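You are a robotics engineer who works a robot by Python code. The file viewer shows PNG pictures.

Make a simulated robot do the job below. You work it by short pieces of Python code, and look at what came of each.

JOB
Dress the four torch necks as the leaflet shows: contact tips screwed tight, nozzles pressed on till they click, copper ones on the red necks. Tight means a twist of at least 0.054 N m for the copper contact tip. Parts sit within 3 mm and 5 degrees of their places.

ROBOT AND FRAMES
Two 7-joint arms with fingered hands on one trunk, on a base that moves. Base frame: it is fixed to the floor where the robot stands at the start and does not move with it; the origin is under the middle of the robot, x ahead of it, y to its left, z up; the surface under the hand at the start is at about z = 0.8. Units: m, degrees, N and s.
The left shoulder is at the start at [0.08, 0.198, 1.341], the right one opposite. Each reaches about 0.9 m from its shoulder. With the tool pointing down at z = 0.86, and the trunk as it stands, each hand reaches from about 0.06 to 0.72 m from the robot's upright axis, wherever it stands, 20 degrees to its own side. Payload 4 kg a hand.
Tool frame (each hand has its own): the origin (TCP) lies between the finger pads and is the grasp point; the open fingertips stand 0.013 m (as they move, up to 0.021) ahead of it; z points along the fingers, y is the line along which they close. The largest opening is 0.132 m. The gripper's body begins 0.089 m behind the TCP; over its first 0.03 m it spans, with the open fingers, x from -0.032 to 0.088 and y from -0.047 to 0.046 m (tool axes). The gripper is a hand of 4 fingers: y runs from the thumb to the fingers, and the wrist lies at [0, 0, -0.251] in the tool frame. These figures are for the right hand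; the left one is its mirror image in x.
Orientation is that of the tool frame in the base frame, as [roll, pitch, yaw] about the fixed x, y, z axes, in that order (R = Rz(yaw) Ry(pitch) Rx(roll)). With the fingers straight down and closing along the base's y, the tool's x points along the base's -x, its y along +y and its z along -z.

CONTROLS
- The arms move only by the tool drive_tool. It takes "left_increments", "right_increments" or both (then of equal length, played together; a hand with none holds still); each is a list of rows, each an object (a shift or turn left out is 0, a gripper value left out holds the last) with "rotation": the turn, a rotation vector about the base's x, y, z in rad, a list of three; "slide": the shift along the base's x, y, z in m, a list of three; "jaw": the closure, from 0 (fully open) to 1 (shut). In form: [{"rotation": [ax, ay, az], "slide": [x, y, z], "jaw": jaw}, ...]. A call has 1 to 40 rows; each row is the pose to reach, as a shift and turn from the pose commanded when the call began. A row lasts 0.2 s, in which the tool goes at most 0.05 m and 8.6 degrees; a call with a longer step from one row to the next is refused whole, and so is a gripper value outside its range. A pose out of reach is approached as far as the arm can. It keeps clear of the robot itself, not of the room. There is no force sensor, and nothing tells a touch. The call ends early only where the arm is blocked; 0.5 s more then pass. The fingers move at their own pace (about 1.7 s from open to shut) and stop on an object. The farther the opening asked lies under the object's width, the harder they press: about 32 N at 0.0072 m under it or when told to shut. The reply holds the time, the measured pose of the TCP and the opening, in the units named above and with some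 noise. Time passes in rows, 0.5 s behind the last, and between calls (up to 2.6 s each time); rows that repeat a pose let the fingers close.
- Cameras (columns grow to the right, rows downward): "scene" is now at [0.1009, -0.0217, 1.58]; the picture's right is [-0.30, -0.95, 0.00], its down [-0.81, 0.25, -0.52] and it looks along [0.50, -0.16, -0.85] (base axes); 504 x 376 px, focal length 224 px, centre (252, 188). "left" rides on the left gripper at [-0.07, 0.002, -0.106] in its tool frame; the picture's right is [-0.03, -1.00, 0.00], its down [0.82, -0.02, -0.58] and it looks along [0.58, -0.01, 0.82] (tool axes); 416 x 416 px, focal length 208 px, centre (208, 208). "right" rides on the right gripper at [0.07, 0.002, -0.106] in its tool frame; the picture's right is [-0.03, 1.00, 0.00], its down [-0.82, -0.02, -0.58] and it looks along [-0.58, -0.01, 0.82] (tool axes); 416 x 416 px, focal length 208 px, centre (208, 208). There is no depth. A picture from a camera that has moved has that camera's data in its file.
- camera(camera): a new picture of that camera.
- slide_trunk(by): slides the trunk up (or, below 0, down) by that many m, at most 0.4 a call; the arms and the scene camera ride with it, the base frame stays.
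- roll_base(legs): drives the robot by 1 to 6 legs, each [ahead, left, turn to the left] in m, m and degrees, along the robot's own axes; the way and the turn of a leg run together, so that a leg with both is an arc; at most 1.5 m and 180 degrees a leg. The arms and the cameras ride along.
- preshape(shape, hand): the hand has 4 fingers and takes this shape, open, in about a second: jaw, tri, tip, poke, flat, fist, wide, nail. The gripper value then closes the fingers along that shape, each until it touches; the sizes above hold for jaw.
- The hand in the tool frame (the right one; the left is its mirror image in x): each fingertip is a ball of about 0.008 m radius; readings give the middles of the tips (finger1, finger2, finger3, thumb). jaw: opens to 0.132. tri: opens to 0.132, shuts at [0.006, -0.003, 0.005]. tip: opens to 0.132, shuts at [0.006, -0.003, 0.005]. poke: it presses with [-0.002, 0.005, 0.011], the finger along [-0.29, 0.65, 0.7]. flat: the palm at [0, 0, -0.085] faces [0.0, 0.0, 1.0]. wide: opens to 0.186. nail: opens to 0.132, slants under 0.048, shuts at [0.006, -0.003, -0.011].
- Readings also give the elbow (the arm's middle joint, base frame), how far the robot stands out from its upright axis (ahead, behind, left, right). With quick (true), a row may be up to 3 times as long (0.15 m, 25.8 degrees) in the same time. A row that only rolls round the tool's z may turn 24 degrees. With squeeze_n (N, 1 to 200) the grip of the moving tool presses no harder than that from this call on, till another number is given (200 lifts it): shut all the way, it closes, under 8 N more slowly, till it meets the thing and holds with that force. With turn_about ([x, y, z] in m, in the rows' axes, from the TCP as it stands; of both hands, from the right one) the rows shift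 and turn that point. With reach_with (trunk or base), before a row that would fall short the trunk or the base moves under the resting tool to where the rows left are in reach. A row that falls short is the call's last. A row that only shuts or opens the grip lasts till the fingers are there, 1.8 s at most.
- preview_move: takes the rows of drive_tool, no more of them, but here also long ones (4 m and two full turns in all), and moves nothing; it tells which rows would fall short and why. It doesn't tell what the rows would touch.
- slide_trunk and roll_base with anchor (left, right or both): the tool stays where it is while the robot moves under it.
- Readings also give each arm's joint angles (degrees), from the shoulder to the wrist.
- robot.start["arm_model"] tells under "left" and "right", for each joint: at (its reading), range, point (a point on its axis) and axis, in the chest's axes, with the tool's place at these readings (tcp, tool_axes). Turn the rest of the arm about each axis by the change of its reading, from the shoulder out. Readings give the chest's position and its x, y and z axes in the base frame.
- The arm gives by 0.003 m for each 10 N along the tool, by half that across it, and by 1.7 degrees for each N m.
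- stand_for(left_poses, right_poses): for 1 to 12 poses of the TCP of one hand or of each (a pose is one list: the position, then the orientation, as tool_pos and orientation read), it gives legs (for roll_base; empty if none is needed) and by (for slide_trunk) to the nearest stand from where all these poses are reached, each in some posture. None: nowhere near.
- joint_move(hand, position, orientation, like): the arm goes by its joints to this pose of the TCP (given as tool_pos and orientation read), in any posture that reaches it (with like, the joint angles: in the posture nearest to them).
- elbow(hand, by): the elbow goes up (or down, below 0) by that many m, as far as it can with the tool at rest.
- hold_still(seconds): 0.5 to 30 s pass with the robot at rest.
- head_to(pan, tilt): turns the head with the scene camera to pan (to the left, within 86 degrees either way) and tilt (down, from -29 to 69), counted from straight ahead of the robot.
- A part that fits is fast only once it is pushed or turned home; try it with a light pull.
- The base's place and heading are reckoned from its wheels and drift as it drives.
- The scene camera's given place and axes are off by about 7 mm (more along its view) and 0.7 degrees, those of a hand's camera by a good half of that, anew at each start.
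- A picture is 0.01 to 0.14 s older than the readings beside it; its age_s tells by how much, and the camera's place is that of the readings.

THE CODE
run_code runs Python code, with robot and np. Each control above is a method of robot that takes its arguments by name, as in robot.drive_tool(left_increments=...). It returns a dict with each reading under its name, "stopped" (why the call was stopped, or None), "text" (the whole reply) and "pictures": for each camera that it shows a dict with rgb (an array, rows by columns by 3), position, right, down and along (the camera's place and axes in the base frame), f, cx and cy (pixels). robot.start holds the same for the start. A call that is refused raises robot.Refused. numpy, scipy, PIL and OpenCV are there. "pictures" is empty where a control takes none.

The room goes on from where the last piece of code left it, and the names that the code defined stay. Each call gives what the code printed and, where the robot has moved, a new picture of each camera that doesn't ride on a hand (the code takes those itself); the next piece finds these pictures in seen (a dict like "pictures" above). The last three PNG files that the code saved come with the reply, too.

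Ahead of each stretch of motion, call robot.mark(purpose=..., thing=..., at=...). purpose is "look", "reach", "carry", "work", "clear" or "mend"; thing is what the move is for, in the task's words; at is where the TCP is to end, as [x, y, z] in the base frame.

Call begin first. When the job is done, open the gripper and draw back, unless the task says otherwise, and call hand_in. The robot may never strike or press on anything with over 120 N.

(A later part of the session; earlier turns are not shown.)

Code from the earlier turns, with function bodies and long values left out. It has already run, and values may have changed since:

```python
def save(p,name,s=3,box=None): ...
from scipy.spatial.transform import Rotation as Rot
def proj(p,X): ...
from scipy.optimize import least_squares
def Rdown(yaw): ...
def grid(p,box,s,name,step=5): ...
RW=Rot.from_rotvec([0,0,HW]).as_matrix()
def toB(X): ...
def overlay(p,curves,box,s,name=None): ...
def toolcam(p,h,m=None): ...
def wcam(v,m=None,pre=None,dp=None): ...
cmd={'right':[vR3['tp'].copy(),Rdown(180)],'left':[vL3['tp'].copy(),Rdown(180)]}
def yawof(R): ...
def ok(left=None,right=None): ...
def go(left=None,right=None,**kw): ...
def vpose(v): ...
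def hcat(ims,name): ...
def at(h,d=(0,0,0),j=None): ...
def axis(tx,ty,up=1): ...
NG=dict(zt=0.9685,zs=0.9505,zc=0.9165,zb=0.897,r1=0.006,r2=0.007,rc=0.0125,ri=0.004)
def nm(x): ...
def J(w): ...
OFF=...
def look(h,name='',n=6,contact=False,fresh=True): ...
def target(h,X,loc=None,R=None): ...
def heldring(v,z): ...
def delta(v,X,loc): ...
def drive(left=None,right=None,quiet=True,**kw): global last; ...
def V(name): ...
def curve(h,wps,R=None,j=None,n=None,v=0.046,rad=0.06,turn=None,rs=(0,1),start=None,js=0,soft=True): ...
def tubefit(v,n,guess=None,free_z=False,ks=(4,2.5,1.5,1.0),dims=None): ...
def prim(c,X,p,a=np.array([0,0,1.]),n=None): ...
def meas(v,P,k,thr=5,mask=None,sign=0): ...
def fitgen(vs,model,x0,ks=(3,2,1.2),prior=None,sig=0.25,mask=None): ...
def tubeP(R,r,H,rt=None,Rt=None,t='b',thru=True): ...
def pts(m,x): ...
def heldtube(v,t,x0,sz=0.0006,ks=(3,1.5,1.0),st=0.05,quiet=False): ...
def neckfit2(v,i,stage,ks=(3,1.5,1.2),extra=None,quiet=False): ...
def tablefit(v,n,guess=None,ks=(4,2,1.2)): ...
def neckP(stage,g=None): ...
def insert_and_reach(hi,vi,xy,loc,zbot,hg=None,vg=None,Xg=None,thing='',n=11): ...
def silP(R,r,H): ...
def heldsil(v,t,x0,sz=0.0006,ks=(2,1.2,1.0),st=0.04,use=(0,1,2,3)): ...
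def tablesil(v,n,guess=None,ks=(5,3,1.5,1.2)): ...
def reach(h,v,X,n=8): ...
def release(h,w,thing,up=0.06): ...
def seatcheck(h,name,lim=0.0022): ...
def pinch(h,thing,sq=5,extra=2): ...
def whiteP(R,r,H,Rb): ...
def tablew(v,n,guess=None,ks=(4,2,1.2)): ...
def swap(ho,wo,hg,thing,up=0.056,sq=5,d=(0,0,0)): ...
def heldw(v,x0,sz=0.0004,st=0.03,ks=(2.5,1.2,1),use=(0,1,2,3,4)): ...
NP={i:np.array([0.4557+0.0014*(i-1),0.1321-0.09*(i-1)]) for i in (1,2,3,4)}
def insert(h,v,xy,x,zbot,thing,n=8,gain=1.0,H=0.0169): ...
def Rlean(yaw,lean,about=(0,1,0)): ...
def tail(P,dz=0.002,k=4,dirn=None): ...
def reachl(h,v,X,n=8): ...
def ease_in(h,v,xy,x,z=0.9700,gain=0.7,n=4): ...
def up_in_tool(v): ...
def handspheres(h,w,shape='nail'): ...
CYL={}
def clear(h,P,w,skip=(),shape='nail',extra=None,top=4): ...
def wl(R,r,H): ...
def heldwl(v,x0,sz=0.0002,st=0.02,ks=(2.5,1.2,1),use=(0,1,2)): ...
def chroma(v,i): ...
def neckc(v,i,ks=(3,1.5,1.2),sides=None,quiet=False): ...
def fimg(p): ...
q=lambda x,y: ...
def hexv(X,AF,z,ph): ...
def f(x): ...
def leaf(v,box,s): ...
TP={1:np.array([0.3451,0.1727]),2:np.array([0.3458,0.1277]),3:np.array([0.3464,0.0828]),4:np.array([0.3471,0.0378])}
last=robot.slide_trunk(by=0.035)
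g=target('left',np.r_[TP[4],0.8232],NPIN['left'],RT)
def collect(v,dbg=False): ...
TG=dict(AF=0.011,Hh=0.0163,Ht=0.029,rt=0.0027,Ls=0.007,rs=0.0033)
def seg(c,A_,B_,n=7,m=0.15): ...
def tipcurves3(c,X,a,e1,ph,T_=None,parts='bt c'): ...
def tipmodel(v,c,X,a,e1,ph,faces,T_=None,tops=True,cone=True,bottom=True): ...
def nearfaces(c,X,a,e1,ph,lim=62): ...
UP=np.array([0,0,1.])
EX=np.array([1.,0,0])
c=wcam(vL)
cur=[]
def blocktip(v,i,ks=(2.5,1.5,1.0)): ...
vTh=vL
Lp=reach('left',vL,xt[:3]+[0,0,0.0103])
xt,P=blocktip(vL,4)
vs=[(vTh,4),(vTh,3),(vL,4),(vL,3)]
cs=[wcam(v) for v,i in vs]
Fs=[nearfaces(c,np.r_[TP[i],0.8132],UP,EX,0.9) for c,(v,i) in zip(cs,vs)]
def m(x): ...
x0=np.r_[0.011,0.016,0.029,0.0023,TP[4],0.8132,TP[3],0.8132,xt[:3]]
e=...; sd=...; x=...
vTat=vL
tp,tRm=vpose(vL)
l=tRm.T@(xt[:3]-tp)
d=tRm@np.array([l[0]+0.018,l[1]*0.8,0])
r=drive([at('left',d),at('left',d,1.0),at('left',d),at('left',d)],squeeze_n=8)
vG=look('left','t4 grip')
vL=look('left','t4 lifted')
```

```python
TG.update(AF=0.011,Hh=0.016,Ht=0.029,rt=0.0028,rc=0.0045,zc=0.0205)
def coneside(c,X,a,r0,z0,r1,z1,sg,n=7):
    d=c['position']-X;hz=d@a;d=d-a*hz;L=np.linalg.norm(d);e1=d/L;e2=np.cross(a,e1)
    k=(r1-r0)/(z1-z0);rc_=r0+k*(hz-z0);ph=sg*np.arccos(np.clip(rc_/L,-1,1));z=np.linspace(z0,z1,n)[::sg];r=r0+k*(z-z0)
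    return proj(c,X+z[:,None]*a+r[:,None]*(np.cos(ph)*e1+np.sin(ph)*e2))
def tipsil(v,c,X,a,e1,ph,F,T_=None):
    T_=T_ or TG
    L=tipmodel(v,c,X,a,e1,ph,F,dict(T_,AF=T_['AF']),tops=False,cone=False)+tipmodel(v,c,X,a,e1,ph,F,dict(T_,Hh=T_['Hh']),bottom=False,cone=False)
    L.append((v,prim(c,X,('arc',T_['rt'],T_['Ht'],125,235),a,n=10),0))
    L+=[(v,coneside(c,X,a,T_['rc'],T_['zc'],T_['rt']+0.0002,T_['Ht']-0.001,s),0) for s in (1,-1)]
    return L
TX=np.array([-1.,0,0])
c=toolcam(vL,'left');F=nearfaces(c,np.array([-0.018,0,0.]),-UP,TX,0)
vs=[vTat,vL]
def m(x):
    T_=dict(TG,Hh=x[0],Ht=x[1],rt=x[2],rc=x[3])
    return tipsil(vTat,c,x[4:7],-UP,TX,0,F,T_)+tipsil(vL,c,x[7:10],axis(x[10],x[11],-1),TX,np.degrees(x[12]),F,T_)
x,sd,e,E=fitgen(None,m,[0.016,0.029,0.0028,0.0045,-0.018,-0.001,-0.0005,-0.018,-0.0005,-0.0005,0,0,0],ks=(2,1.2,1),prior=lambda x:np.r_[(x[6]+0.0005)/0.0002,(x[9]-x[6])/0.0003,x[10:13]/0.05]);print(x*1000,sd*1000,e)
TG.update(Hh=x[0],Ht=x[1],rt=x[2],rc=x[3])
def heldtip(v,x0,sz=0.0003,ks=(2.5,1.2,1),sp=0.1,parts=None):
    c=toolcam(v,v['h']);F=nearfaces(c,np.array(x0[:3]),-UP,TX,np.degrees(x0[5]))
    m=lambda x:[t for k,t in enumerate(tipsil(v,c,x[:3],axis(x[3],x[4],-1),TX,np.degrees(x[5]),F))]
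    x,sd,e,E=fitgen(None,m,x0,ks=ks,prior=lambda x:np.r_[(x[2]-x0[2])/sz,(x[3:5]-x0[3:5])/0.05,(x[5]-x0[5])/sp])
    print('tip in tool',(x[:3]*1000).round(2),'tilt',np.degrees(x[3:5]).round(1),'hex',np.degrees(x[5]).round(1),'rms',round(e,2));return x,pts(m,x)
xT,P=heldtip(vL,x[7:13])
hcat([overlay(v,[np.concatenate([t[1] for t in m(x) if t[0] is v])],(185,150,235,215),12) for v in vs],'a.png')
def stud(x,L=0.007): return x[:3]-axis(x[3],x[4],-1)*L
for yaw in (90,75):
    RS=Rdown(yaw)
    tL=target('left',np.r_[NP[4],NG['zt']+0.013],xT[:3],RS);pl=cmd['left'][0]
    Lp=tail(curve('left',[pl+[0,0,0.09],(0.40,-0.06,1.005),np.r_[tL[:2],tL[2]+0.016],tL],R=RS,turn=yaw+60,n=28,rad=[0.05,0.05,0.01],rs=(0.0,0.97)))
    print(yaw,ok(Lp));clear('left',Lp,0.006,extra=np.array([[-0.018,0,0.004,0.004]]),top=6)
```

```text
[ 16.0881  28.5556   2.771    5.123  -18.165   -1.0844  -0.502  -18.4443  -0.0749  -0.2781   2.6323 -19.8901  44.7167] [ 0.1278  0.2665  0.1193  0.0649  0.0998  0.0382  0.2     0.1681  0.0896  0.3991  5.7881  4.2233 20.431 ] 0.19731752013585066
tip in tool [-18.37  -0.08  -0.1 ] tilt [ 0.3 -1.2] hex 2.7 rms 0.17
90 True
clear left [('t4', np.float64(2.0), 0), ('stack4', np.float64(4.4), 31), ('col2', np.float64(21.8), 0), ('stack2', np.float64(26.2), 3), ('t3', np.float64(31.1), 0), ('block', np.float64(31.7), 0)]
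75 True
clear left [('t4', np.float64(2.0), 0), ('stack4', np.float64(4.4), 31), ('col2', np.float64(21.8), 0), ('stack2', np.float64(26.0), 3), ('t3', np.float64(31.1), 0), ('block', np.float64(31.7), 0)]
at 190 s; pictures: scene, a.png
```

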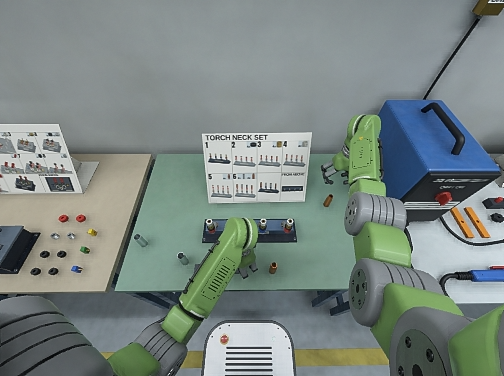

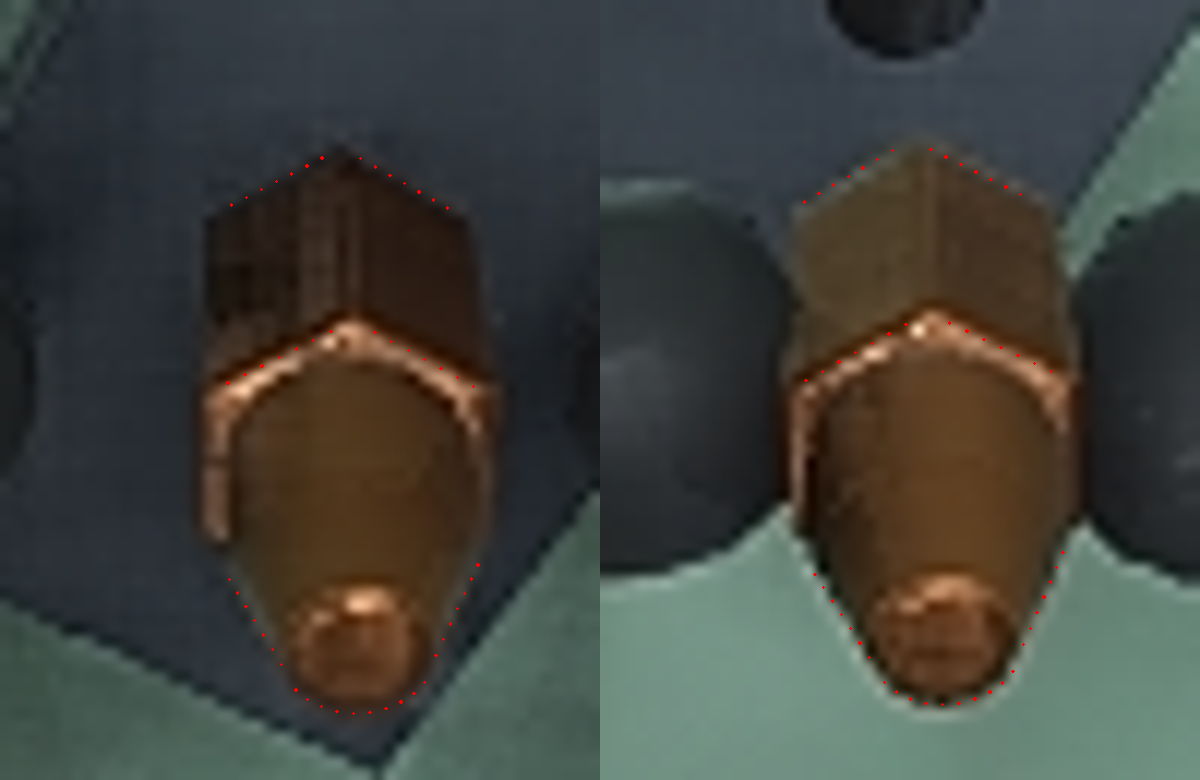

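```python
CYL['t4']=(TP[4],0.001,0.8,0.801)
RS=Rdown(90)
tL=target('left',np.r_[NP[4],NG['zt']+0.013],xT[:3],RS);pl=cmd['left'][0]
Lp=tail(curve('left',[pl+[0,0,0.09],(0.40,-0.06,1.005),np.r_[tL[:2],tL[2]+0.016],tL],R=RS,turn=150,n=28,rad=[0.05,0.05,0.01],rs=(0.0,0.97)))
robot.mark(purpose="carry",thing="contact tip onto neck 4",at=toB(tL).tolist())
go(Lp)
vL=look('left','n4 hover t')
x2,P1=heldtip(vL,xT);xy,P2=neckc(vL,4)
overlay(vL,[P1,P2],(175,110,245,215),10,'a.png')
```

```text
t 197.1 chest [ 0.0066 -0.0047  1.3974] {'left': [-39.9, 25.4, 10.3, 80.7, 111.3, 157.8, 151.0]}
view 94 left n4 hover t dev mm [ 0.3 -0.2  0.1] deg [ 0.02  0.14 -0.27] w 0.0036
tip in tool [-17.93  -0.38   3.18] tilt [ 3.1 -1. ] hex 2.4 rms 0.54
neck 4 vs map [-0.44  1.56] rms 0.08 in tool [-16.74  -0.65  12.89]
at 197 s; pictures: scene, a.png
```

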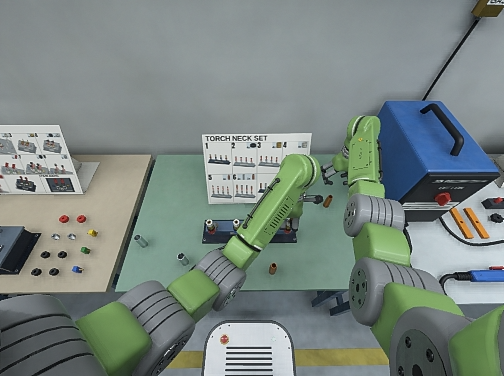

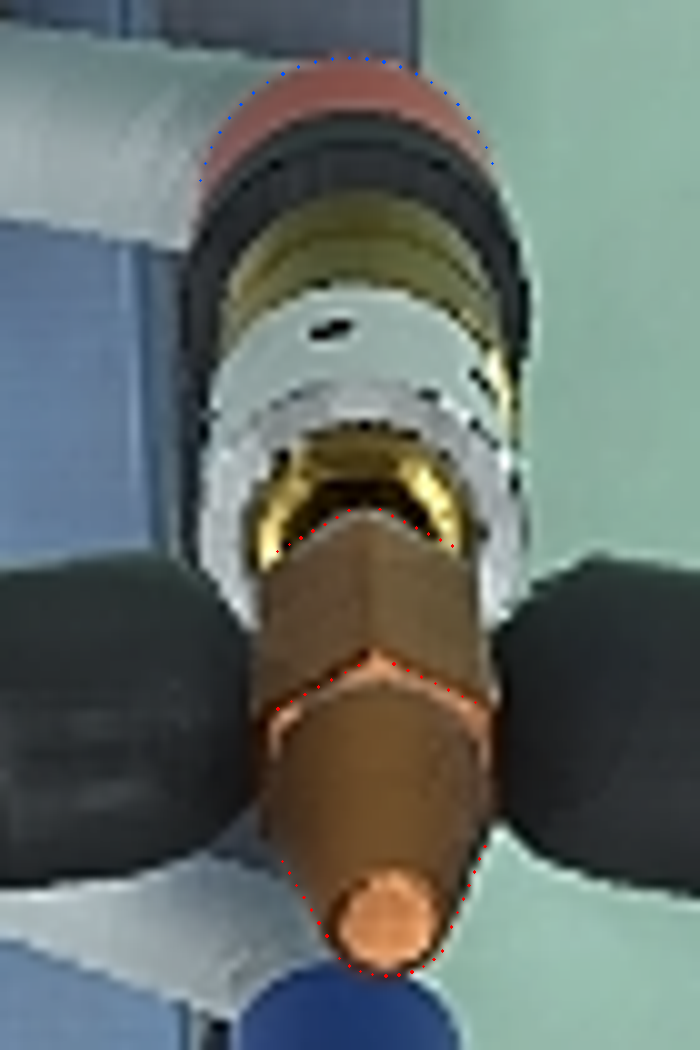

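```python
def rob(r): return np.sign(r)*np.sqrt(2*(np.sqrt(1+r*r)-1))
def fitgen(vs,model,x0,ks=(3,2,1.2),prior=None,sig=0.25,mask=None):
    x=np.array(x0,float)
    for k in ks:
        E=[meas(t[0],t[1],k,mask=(mask(t[0]) if mask else None),sign=(t[2] if len(t)>2 else 0)) for t in model(x)]
        def f0(x): return np.concatenate([((t[1]-Q)*N).sum(1)[w]/sig for t,(Q,N,w) in zip(model(x),E)])
        f=lambda x:np.r_[rob(f0(x))*0.6,np.ravel(prior(x)) if prior else []]
        s=least_squares(f,x,x_scale=0.001,diff_step=None);x=s.x
    return x,np.sqrt(np.diag(np.linalg.pinv(s.jac.T@s.jac))),float(np.sqrt(np.mean(f0(x)**2))*sig),E
CBT={'left':np.array([0.00025,-0.00013,0]),'right':np.array([0.00015,-0.0001,0])}
def neckc(v,i,ks=(3,1.5,1.2),quiet=False):
    c=wcam(v);vc=chroma(v,i)
    m=lambda x:[(vc,prim(c,np.r_[x,0],('arc',NG['rc'],NG['zb'],-72,72),n=24),-1)]
    x,sd,e,E=fitgen(None,m,NP[i],ks=ks);P=pts(m,x);tp,tRm=vpose(v);x=x-(tRm@CBT[v['h']])[:2]
    if not quiet: print('neck',i,'vs map',((x-NP[i])*1000).round(2),'rms',round(e,2),'in tool',(tRm.T@(np.r_[x,NG['zt']]-tp)*1000).round(2))
    return x,P
for z in (-0.0003,0.0004,0.001):
    x0=xT.copy();x0[2]=z;x2,P1=heldtip(vL,x0,sz=0.00005)
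x0=xT.copy();x0[2]=0.0004;x2,P1=heldtip(vL,x0,sz=0.00005)
xy,P2=neckc(vL,4)
c=wcam(vL)
m=lambda x:[(vL,prim(c,[x[0],x[1],NG['zt']],p),s) for p,s in [(('arc',x[2],0,-75,75),1),(('arc',0.006,-0.0004,-100,100),-1)]]
x,sd,e,E=fitgen(None,m,np.r_[xy,0.0042],ks=(1.5,1,1),prior=lambda x:(x[2]-0.0043)/0.0002);print((x[:2]-xy)*1000,x[2],e)
overlay(vL,[P1,pts(m,x)],(185,140,235,215),12,'a.png')
print(delta(vL,np.r_[xy,NG['zt']],stud(x2))*1000)
```

```text
tip in tool [-19.25  -0.38  -0.3 ] tilt [ 0.7 -0.3] hex 8.6 rms 0.41
tip in tool [-18.72  -0.12   0.41] tilt [ 0.5 -1.1] hex 4.3 rms 0.48
tip in tool [-18.69  -0.39   1.01] tilt [ 1.8 -0.5] hex 3.5 rms 0.34
tip in tool [-18.72  -0.12   0.41] tilt [ 0.5 -1.1] hex 4.3 rms 0.48
neck 4 vs map [-0.18  1.06] rms 0.08 in tool [-17.24  -0.39  12.89]
[ 0.15   -0.1432] 0.004407620136049488 0.42354254876454567
[-0.3974  1.5515 -5.482 ]
at 197 s; pictures: a.png
```

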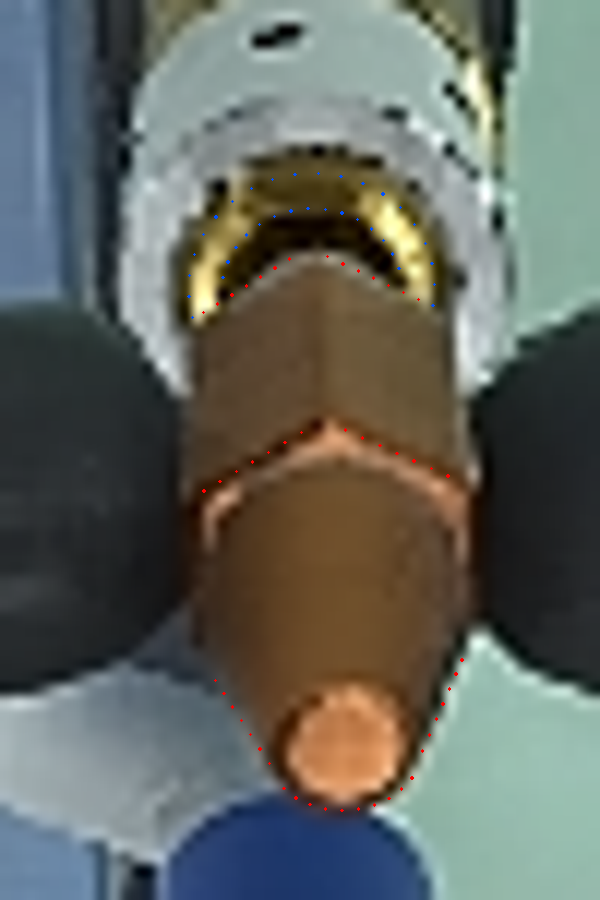

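```python
d=delta(vL,np.r_[xy,NG['zt']],stud(x2));d[2]=-0.004
Lp=curve('left',[cmd['left'][0]+d*[0.9,0.9,1]],n=4,soft=False)
robot.mark(purpose="carry",thing="contact tip onto neck 4",at=toB(Lp[-1][0]).tolist())
go(Lp)
vL=look('left','n4 t mouth')
x2,P1=heldtip(vL,x2,sz=0.00005);xy,P2=neckc(vL,4);print(delta(vL,np.r_[xy,NG['zt']],stud(x2))*1000)
hcat([grid(V('n4 hover t'),(175,110,245,215),8,None),overlay(vL,[P1,P2],(175,110,245,215),8)],'a.png')
```

```text
t 198.5 chest [ 0.0066 -0.0048  1.3974] {'left': [-39.8, 25.1, 9.7, 81.3, 112.1, 156.9, 151.8]}
view 95 left n4 t mouth dev mm [-1.1  0.5 -0.5] deg [ 0.08  0.13 -0.27] w 0.0036
tip in tool [-18.84  -0.28   0.41] tilt [ 1.2 -0.5] hex 2.3 rms 0.37
neck 4 vs map [-0.24  0.9 ] rms 0.13 in tool [-19.17   0.71   8.54]
[ 0.9276 -0.1897 -1.1308]
at 199 s; pictures: scene, a.png
```

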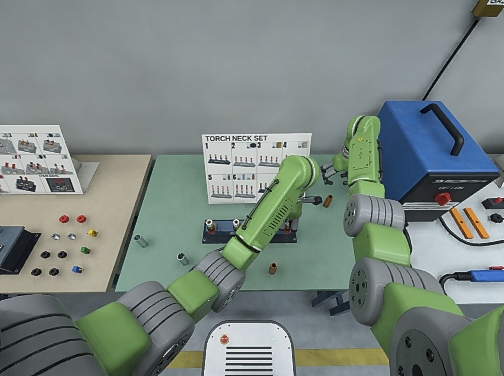

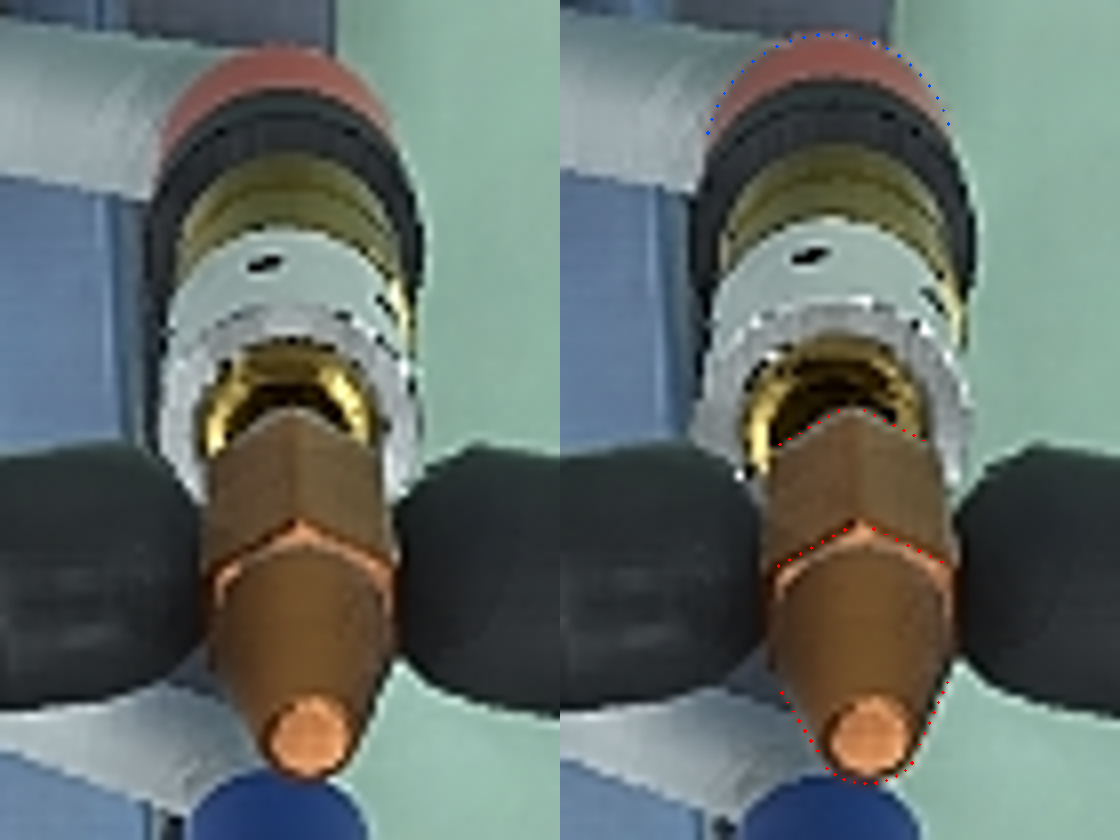

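```python
d=delta(vL,np.r_[xy,NG['zt']],stud(x2))*0.85;p=cmd['left'][0]
Lp=[(p+np.r_[d[:2],-0.0003],RS,None),(p+np.r_[d[:2],-0.001],RS,None),(p+np.r_[d[:2],-0.002],RS,None),(p+np.r_[d[:2],-0.003],RS,None)]
go(Lp)
vL=look('left','n4 t in')
x2,P1=heldtip(vL,x2,sz=0.00005);xy,P2=neckc(vL,4);print(delta(vL,np.r_[xy,NG['zt']],stud(x2))*1000)
hcat([grid(V('n4 t mouth'),(175,110,245,215),8,None),overlay(vL,[P1,P2],(175,110,245,215),8)],'a.png')
```

```text
t 199.7 chest [ 0.0071 -0.0046  1.3974] {'left': [-39.9, 25.6, 8.6, 81.4, 113.5, 155.3, 153.3]}
view 96 left n4 t in dev mm [-0.5  0.2 -0.5] deg [ 0.11  0.13 -0.22] w 0.0032
tip in tool [-18.78   0.05   0.42] tilt [1.1 0.1] hex 3.8 rms 0.39
neck 4 vs map [0.23 1.3 ] rms 0.1 in tool [-18.44   0.03   5.56]
[-0.0141  0.4664  1.861 ]
at 200 s; pictures: scene, a.png
```

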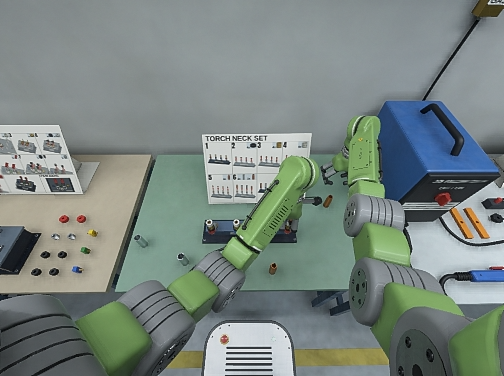

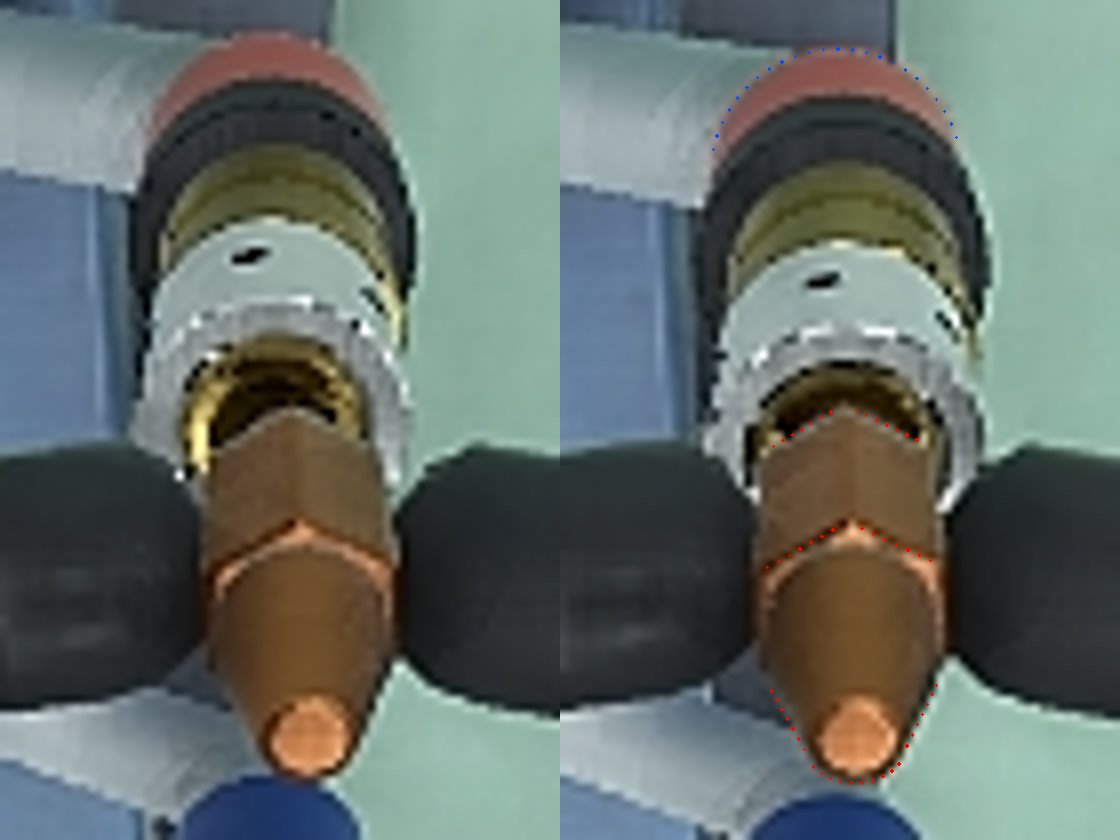

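```python
p=cmd['left'][0]
Lp=[(p+np.r_[0,0.0002,-z],RS,None) for z in (0.001,0.002,0.003)]
go(Lp)
vL=look('left','n4 t in2',contact=True)
x2,P1=heldtip(vL,x2,sz=0.00005);xy,P2=neckc(vL,4);print(delta(vL,np.r_[xy,NG['zt']],stud(x2))*1000)
hcat([grid(V('n4 t in'),(175,110,245,215),8,None),grid(vL,(175,110,245,215),8,None)],'a.png')
```

```text
t 200.8 chest [ 0.0067 -0.0046  1.3975] {'left': [-39.8, 25.6, 8.2, 81.5, 114.2, 154.5, 153.8]}
view 97 left n4 t in2 dev mm [-0.4 -0.5  1.8] deg [ 0.03  0.14 -0.28] w 0.0042
tip in tool [-18.54  -0.09   0.43] tilt [ 1.9 -0.1] hex 2.5 rms 0.39
neck 4 vs map [-0.36  0.88] rms 0.11 in tool [-18.42  -0.39   4.62]
[-0.3083  0.352   2.8025]
at 201 s; pictures: scene, a.png
```

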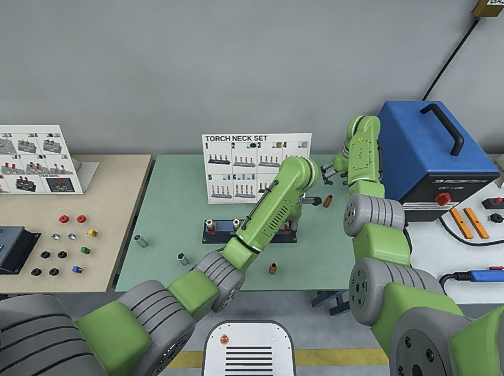

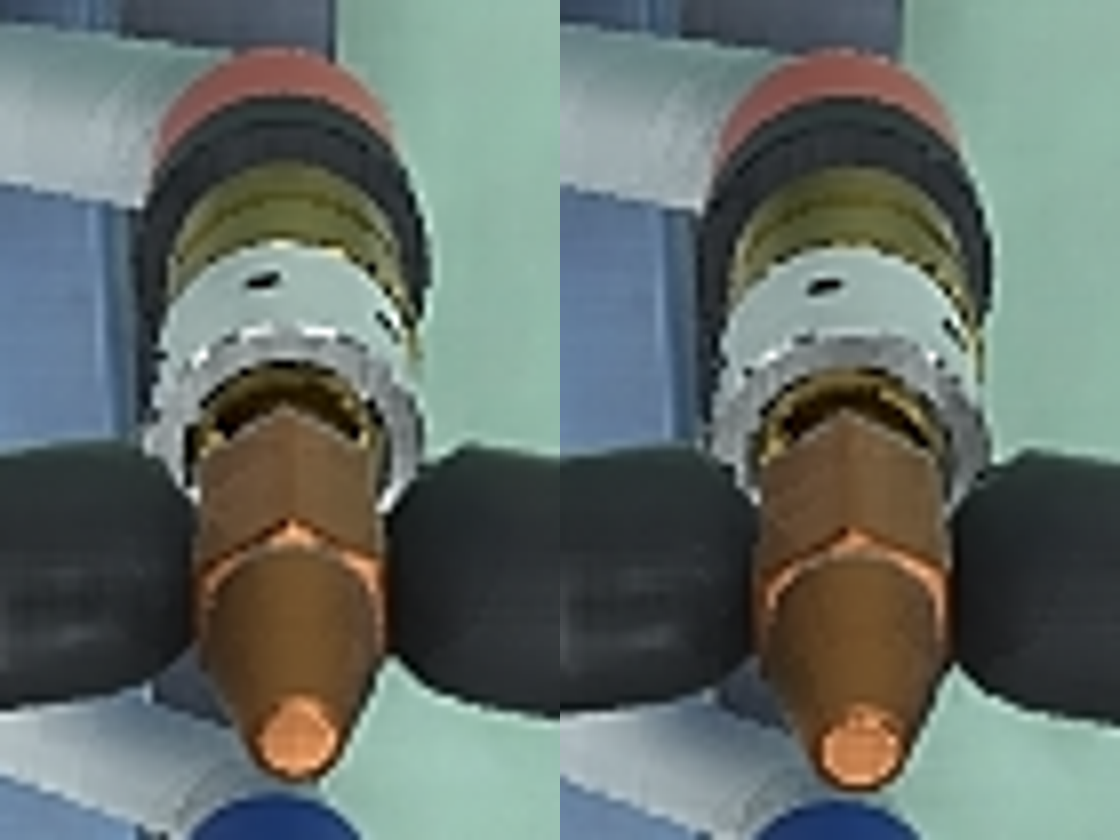

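```python
def turn(h,A,deg,dz=0.0,step=8.3,j=None,ramp=2,start=None):
    p0,R0_=start if start else cmd[h]
    n=int(np.ceil(abs(deg)/step))+ramp
    w=np.minimum(1,np.minimum(np.arange(n)+0.7,n-np.arange(n)-0.3)/(ramp+0.01));s=np.cumsum(w)/w.sum()
    while np.abs(np.diff(np.r_[0,s])*deg).max()>step+0.1:
        n+=1;w=np.minimum(1,np.minimum(np.arange(n)+0.7,n-np.arange(n)-0.3)/(ramp+0.01));s=np.cumsum(w)/w.sum()
    A=np.r_[A[:2],p0[2]];out=[]
    for u in s:
        Rz=Rot.from_rotvec([0,0,np.radians(deg*u)]).as_matrix()
        out.append((A+Rz@(p0-A)+[0,0,dz*u],Rz@R0_,j))
    return out
def rowsof(h,poses):
    p0,R0_=cmd[h];out=[];prev=np.zeros(3)
    for p,R,j in poses:
        rv=Rot.from_matrix(R@R0_.T).as_rotvec();n_=np.linalg.norm(rv)
        if n_>1e-9:
            alt=rv-2*np.pi*rv/n_
            if np.linalg.norm(alt-prev)<np.linalg.norm(rv-prev): rv=alt
        prev=rv
        d={'slide':[float(x) for x in RW@(np.array(p)-p0)],'rotation':[float(x) for x in RW@rv]}
        if j is not None: d['jaw']=float(j)
        out.append(d)
    return out
AX=cmd['left'][0]+cmd['left'][1]@np.array([-0.0186,-0.0002,0])
Lp=turn('left',AX,-120,dz=0.0004)
robot.mark(purpose="work",thing="contact tip on neck 4: screw in",at=toB(Lp[-1][0]).tolist())
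go(Lp)
vL=look('left','n4 t turn1',contact=True)
x0=x2.copy();x0[2]=-0.0003;x2,P1=heldtip(vL,x0,sz=0.00005);xy,P2=neckc(vL,4);print(vL['tips'])
hcat([grid(V('n4 t in2'),(175,110,245,215),8,None),grid(vL,(175,110,245,215),8,None)],'a.png')
```

```text
t 204.8 chest [ 0.0068 -0.0052  1.3974] {'left': [-41.1, 26.6, 18.2, 65.2, 124.5, 142.0, 45.6]}
view 98 left n4 t turn1 dev mm [-0.7 -2.  -0.6] deg [-0.04  0.17 -0.13] w 0.0033
tip in tool [-19.5    0.04  -0.3 ] tilt [ 1.8 -1.1] hex 9.8 rms 0.46
neck 4 vs map [-0.93  0.03] rms 0.06 in tool [-19.48  -0.61   2.8 ]
[[-0.0183  0.0112 -0.011 ]
 [ 0.0177  0.0063 -0.0119]
 [ 0.0176 -0.0069 -0.0117]
 [-0.0181 -0.0122 -0.0114]]
at 205 s; pictures: scene, a.png
```

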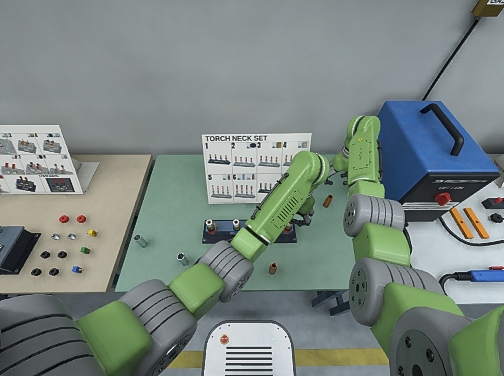

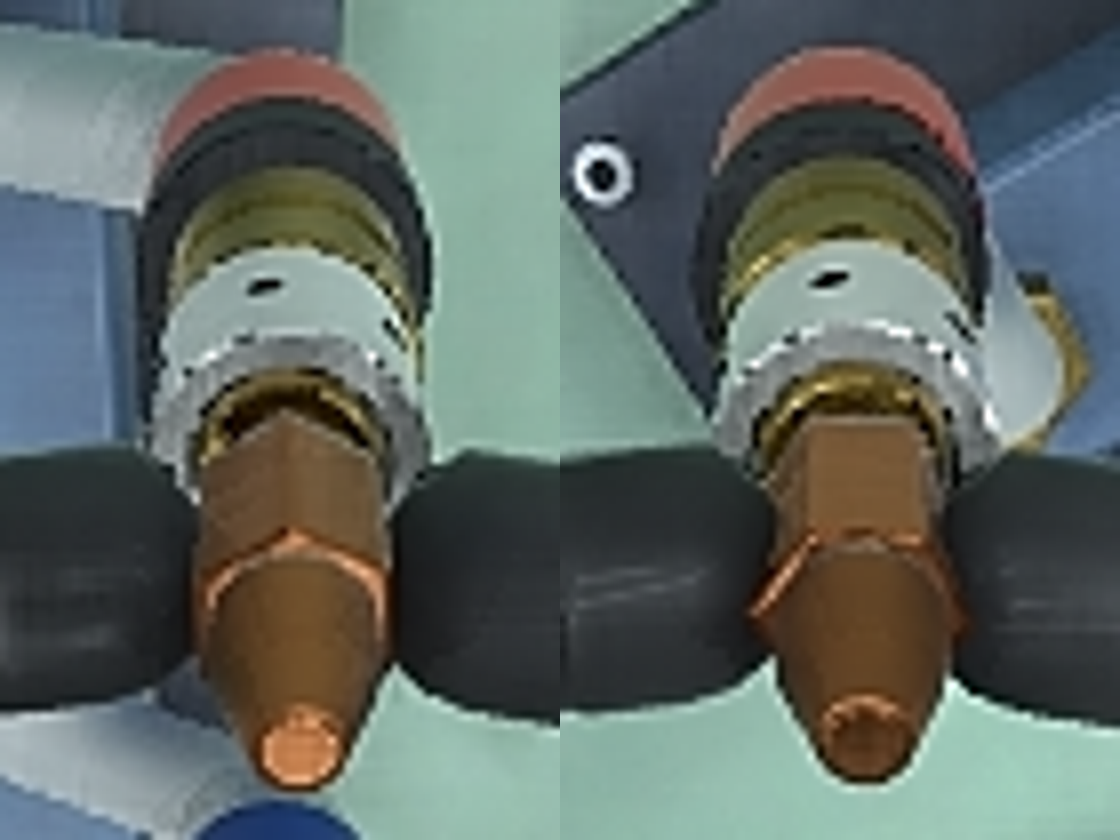

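```python
def tiponneck(v,i,z0,ph0=None,quiet=False,xy=None):
    """tip coaxial with neck i: height of hex bottom and hex angle (world, mod 60)"""
    if xy is None: xy,_=neckc(v,i,quiet=True)
    c=wcam(v);best=None
    for ph in ([ph0] if ph0 is not None else np.arange(0,60,10)):
        F=nearfaces(c,np.r_[xy,z0],UP,EX,ph,lim=50)
        m=lambda x:tipsil(v,c,np.r_[xy+vpose(v)[1][:2,1]*x[2],x[0]],UP,EX,np.degrees(x[1]),F)
        x,sd,e,E=fitgen(None,m,[z0,np.radians(ph),0],ks=(3,1.5,1),prior=lambda x:x[2]/0.0003)
        frac=np.mean(np.concatenate([w for _,_,w in E]));sc=e+(1-frac)
        if best is None or sc<best[0]: best=(sc,x,e,pts(m,x))
    _,x,e,P=best
    if not quiet: print(v['name'],'hex bottom over neck top mm',round((x[0]-NG['zt'])*1000,2),'hex angle',round(np.degrees(x[1])%60,1),'yaw',round(yawof(v['cmd'][1]),1),'rel',round((np.degrees(x[1])-yawof(v['cmd'][1])+30)%60-30,1),'rms',round(e,2))
    return x,P
ims=[]
for nme,z in (('n4 t in',0.9735),('n4 t in2',0.9735),('n4 t turn1',0.972)):
    x,P=tiponneck(V(nme),4,z);ims.append(overlay(V(nme),[P],(185,145,235,215),10))
hcat(ims,'a.png')
```

```text
n4 t in hex bottom over neck top mm 4.86 hex angle 33.9 yaw 90.0 rel 3.9 rms 0.54
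n4 t in2 hex bottom over neck top mm 4.19 hex angle 45.8 yaw 90.0 rel 15.8 rms 0.33
n4 t turn1 hex bottom over neck top mm 4.15 hex angle 58.3 yaw 330.0 rel 28.3 rms 0.22
at 205 s; pictures: a.png
```

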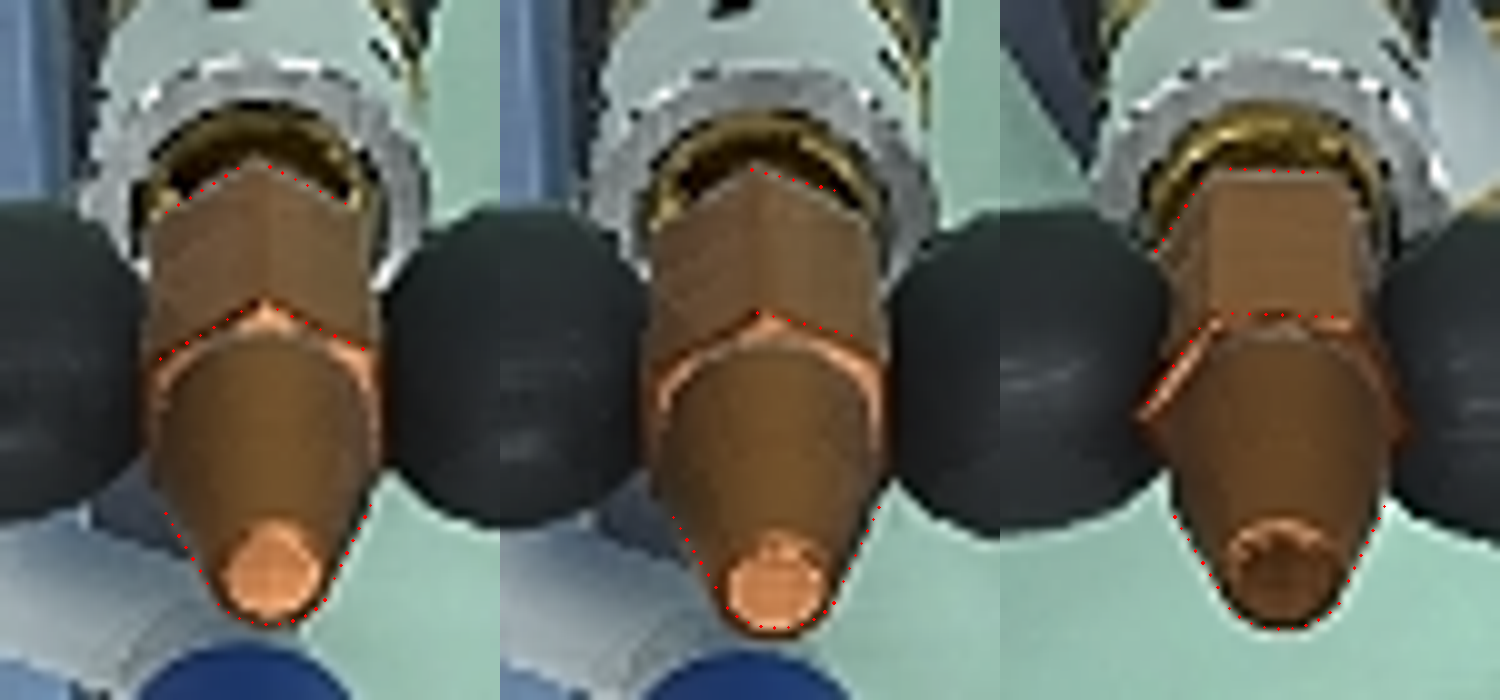

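```python
print('AX+OFF-map',(AX+OFF['left'][0])[:2]*1000-NP[4]*1000)
tp,tRm=vpose(vL);nt=tRm.T@(np.r_[xy,NG['zt']]-tp);sh=tRm@np.array([nt[0]+0.0184,nt[1]+0.0002,0])*0.6;print(sh*1000)
robot.mark(purpose="work",thing="contact tip on neck 4: screw in",at=toB(cmd['left'][0]).tolist())
r=drive([at('left',sh,1.0),at('left',sh)],squeeze_n=20);print(r['left_fingertips'])
v1=look('left','n4 t sq20',contact=True);neckc(v1,4);x,P=tiponneck(v1,4,0.9727,58)
AX=cmd['left'][0]+cmd['left'][1]@np.array([-0.0186,-0.0002,0])
Lp=turn('left',AX,-40,dz=-0.0002)
go(Lp)
vL=look('left','n4 t turn2',contact=True);xy,_=neckc(vL,4);x,P2=tiponneck(vL,4,0.9725);print(vL['tips'])
hcat([overlay(v1,[P],(175,130,245,215),9),overlay(vL,[P2],(175,130,245,215),9)],'a.png')
```

```text
AX+OFF-map [0.3111 1.2069]
[-0.4383  0.5393  0.0017]
t 205.3 chest [ 0.0072 -0.0061  1.3981] {'left': [-41.1, 26.4, 18.3, 65.4, 124.4, 142.2, 45.5]}
[[-0.0183, 0.0112, -0.011], [0.0182, 0.0048, -0.0115], [0.018, -0.0049, -0.0119], [-0.0181, -0.0122, -0.0114]]
view 99 left n4 t sq20 dev mm [-0.5 -2.4 -0.6] deg [-0.04  0.17 -0.1 ] w 0.0026
neck 4 vs map [-0.88  0.05] rms 0.09 in tool [-19.13  -0.62   2.75]
n4 t sq20 hex bottom over neck top mm 4.01 hex angle 28.5 yaw 330.0 rel -1.5 rms 0.35
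t 207.1 chest [ 0.0068 -0.007   1.3989] {'left': [-42.4, 23.3, 24.2, 62.2, 125.5, 140.9, 7.8]}
view 100 left n4 t turn2 dev mm [ 0.3 -1.9  0.1] deg [-0.25  0.18 -0.05] w 0.0018
neck 4 vs map [0.08 0.1 ] rms 0.09 in tool [-18.88  -0.19   3.15]
n4 t turn2 hex bottom over neck top mm 3.83 hex angle 17.9 yaw 290.0 rel 27.9 rms 0.25
[[-0.0183  0.0112 -0.011 ]
 [ 0.0182  0.0048 -0.0115]
 [ 0.018  -0.0049 -0.0119]
 [-0.0182 -0.0118 -0.011 ]]
at 207 s; pictures: scene, a.png
```

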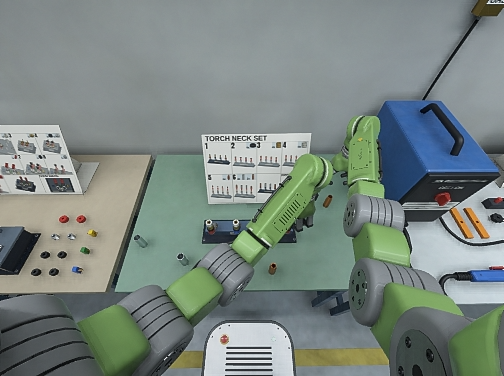

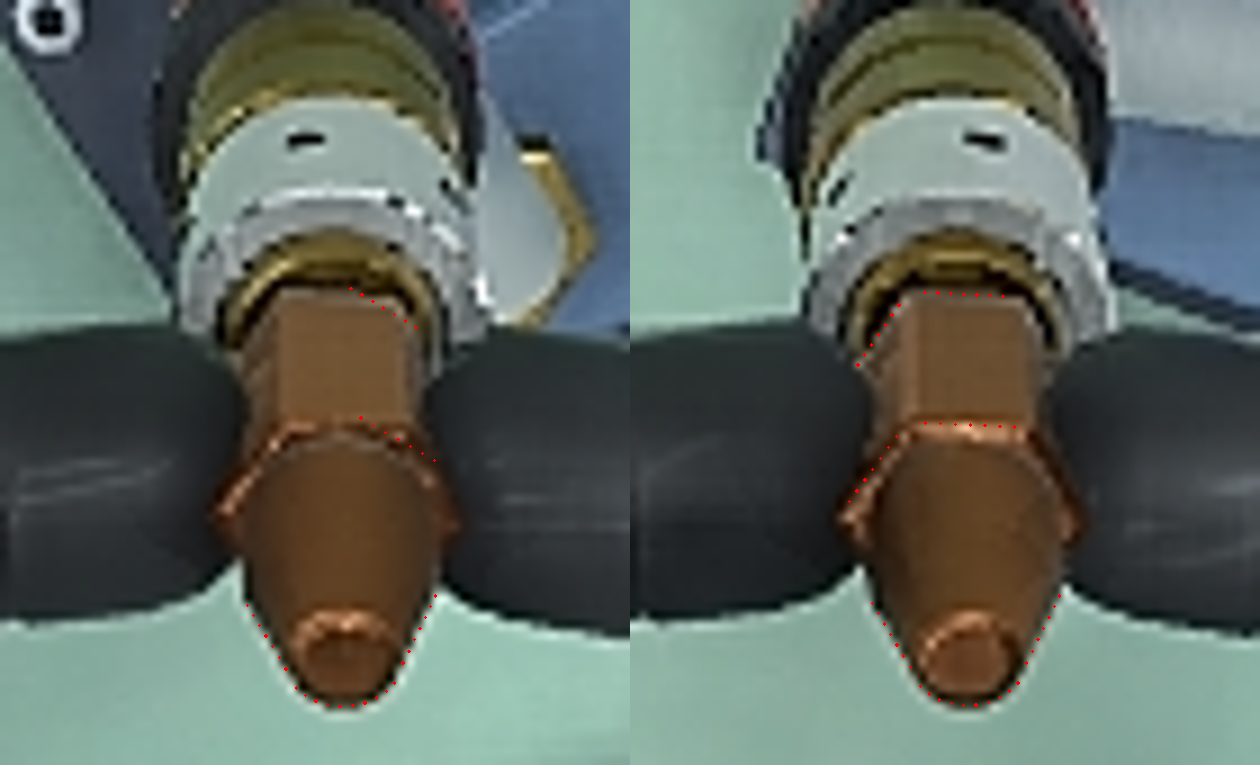

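```python
LOC=np.array([-0.019,-0.0002,0])
CEN={i:NP[i]+[-0.0004,0.00045] for i in NP}
def spin(h,C,deg,z1=None,loc=None,step=8.3,j=None,blend=3,ramp=2):
    """turn about vertical through C (true coords); blends from the present command onto the exact circle"""
    loc=LOC if loc is None else loc
    p0,R0_=cmd[h];A=np.r_[C,0]-OFF[h][0];pe=A-R0_@loc;pe[2]=p0[2]
    P=turn(h,A,deg,0 if z1 is None else z1-p0[2],step,j,ramp,start=(pe,R0_))
    return [(p+(p0-pe)*max(0,1-(k+1)/blend),R,j_) for k,(p,R,j_) in enumerate(P)]
Lp=spin('left',CEN[4],-160,cmd['left'][0][2]-0.0006)
robot.mark(purpose="work",thing="contact tip on neck 4: screw in",at=toB(Lp[-1][0]).tolist())
go(Lp)
vL=look('left','n4 t turn3',contact=True);xy,_=neckc(vL,4);x,P2=tiponneck(vL,4,0.9718);print(vL['tips'])
overlay(vL,[P2],(175,130,245,215),9,'a.png')
```

```text
t 211.7 chest [ 0.006  -0.0049  1.3974] {'left': [-41.1, 4.7, 55.1, 45.7, 130.5, 133.7, -148.4]}
view 101 left n4 t turn3 dev mm [-0.6  0.5  0.6] deg [-0.01  0.26  0.07] w 0.0018
neck 4 vs map [-1.06  0.93] rms 0.08 in tool [-18.95  -0.25   3.06]
n4 t turn3 hex bottom over neck top mm 3.62 hex angle 46.3 yaw 130.0 rel -23.7 rms 0.37
[[-0.0183  0.0112 -0.011 ]
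 [ 0.0182  0.0048 -0.0115]
 [ 0.018  -0.0049 -0.0119]
 [-0.0182 -0.0118 -0.011 ]]
at 212 s; pictures: scene, a.png
```

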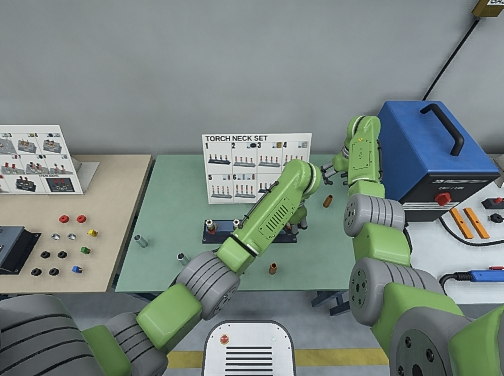

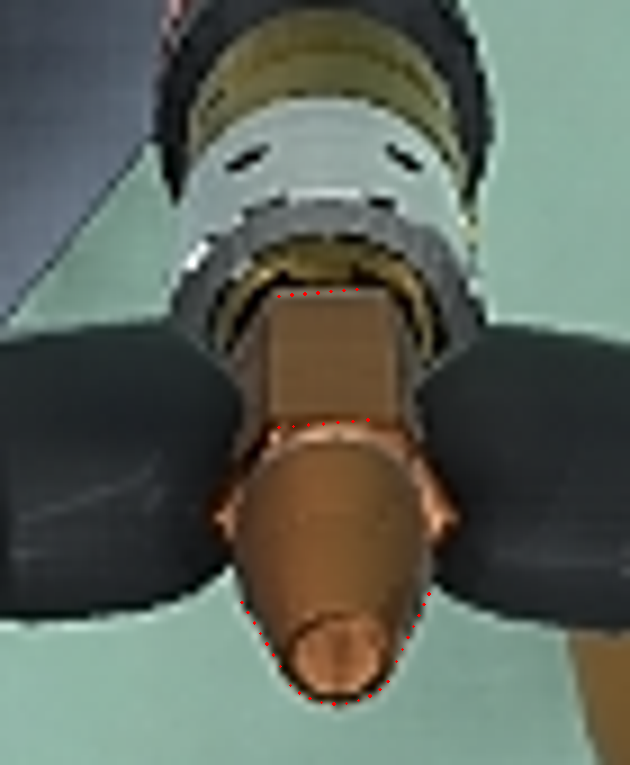

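```python
def backturn(h,C,deg=300,z=None):
    robot.mark(purpose="work",thing="contact tip: new grip for the next stroke",at=toB(cmd[h][0]).tolist())
    drive(**{h:[at(h,j=J(0.022))]})
    P=spin(h,C,deg,z,step=17,ramp=3)
    assert ok(**{h:P})
    drive(**{h:P},quick=True)
def stroke(h,C,deg,dz,sq,thing):
    P=spin(h,C,-deg,cmd[h][0][2]-dz)
    robot.mark(purpose="work",thing=thing,at=toB(P[-1][0]).tolist())
    drive(**{h:[at(h,j=1.0),at(h)]},squeeze_n=sq)
    go(**{h:P})
ZG=cmd['left'][0][2]-0.0006
backturn('left',CEN[4],300,ZG)
v1=look('left','n4 t open1');xy,_=neckc(v1,4);x,P=tiponneck(v1,4,0.9718)
overlay(v1,[P],(175,130,245,215),9,'a.png')
```

```text
t 213.1 chest [ 0.0062 -0.0054  1.3983] {'left': [-41.1, 4.8, 55.0, 45.7, 130.6, 133.8, -148.3]}
t 217.7 chest [ 0.0065 -0.0056  1.3983] {'left': [-39.5, 25.5, 10.6, 78.0, 116.8, 151.8, 136.4]}
view 102 left n4 t open1 dev mm [0.1 0.1 0.3] deg [-0.04  0.32  0.3 ] w 0.021
neck 4 vs map [0.64 1.26] rms 0.11 in tool [-17.94   0.39   2.08]
n4 t open1 hex bottom over neck top mm 2.93 hex angle 40.8 yaw 70.0 rel -29.2 rms 0.43
at 218 s; pictures: scene, a.png
```

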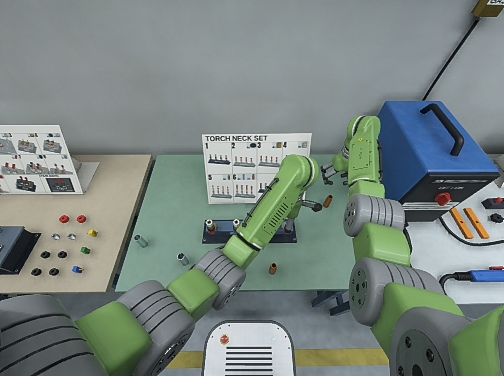

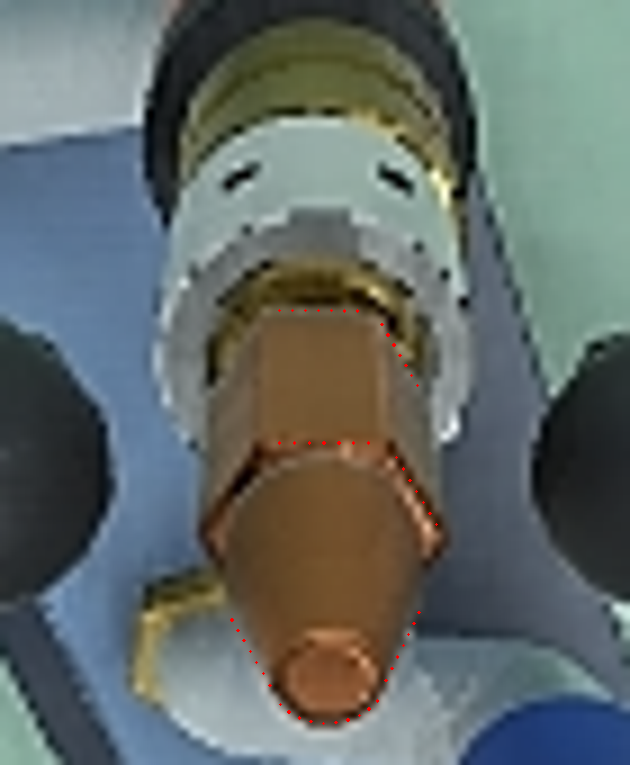

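```python
v=look('left','t4_b')
x,P=tiponneck(v,4,NG['zt']+0.0033)
save(v,'a.png',2)
```

```text
view 103 left t4_b dev mm [0.1 0.1 0.3] deg [-0.04  0.32  0.3 ] w 0.021
t4_b hex bottom over neck top mm 3.05 hex angle 44.0 yaw 70.0 rel -26.0 rms 0.37
at 218 s; pictures: a.png
```

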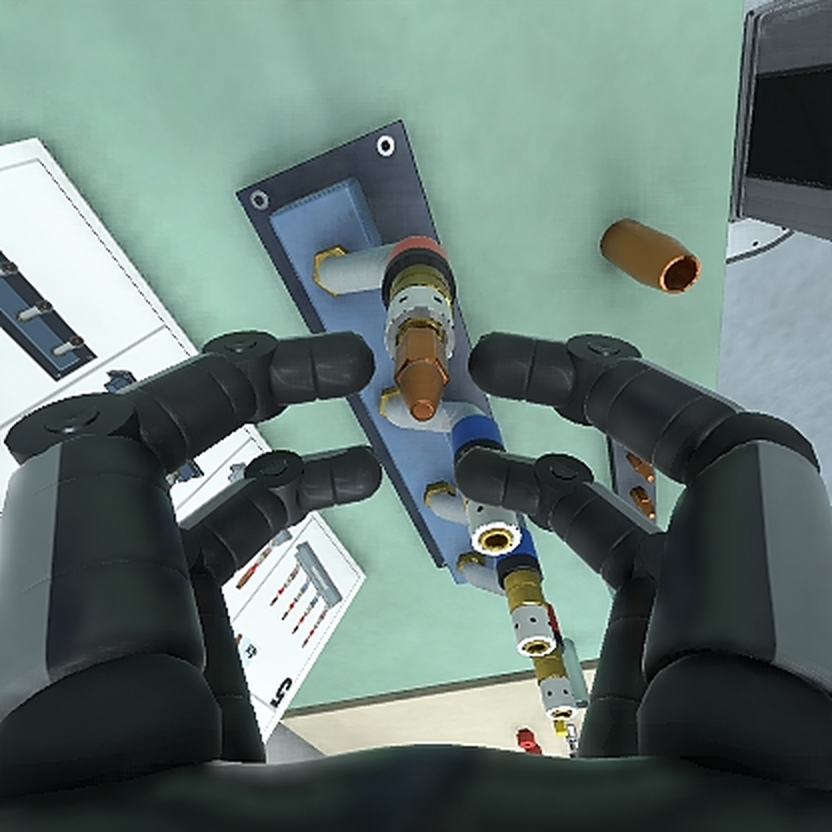

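```python
stroke('left',CEN[4],300,0.001,20,'contact tip on neck 4: screw in')
v=look('left','t4_c',contact=True)
x,P=tiponneck(v,4,NG['zt']+0.0022)
print(last['left_fingertips'])
overlay(v,[P],(150,110,270,230),6,'a.png')
```

```text
t 219.2 chest [ 0.0072 -0.0057  1.3978] {'left': [-39.5, 25.5, 10.6, 78.0, 116.8, 151.7, 136.3]}
t 227.3 chest [ 0.0074 -0.0054  1.3978] {'left': [-41.3, 4.5, 55.3, 45.5, 130.6, 133.1, -147.8]}
view 104 left t4_c dev mm [ 0.6 -0.   0.9] deg [ 0.04 -0.07  0.13] w 0.0021
t4_c hex bottom over neck top mm 2.79 hex angle 41.8 yaw 130.0 rel -28.2 rms 0.31
[[-0.0181, 0.0106, -0.0114], [0.0177, 0.0056, -0.0114], [0.018, -0.0052, -0.0133], [-0.0198, -0.0108, -0.0111]]
at 227 s; pictures: scene, a.png
```

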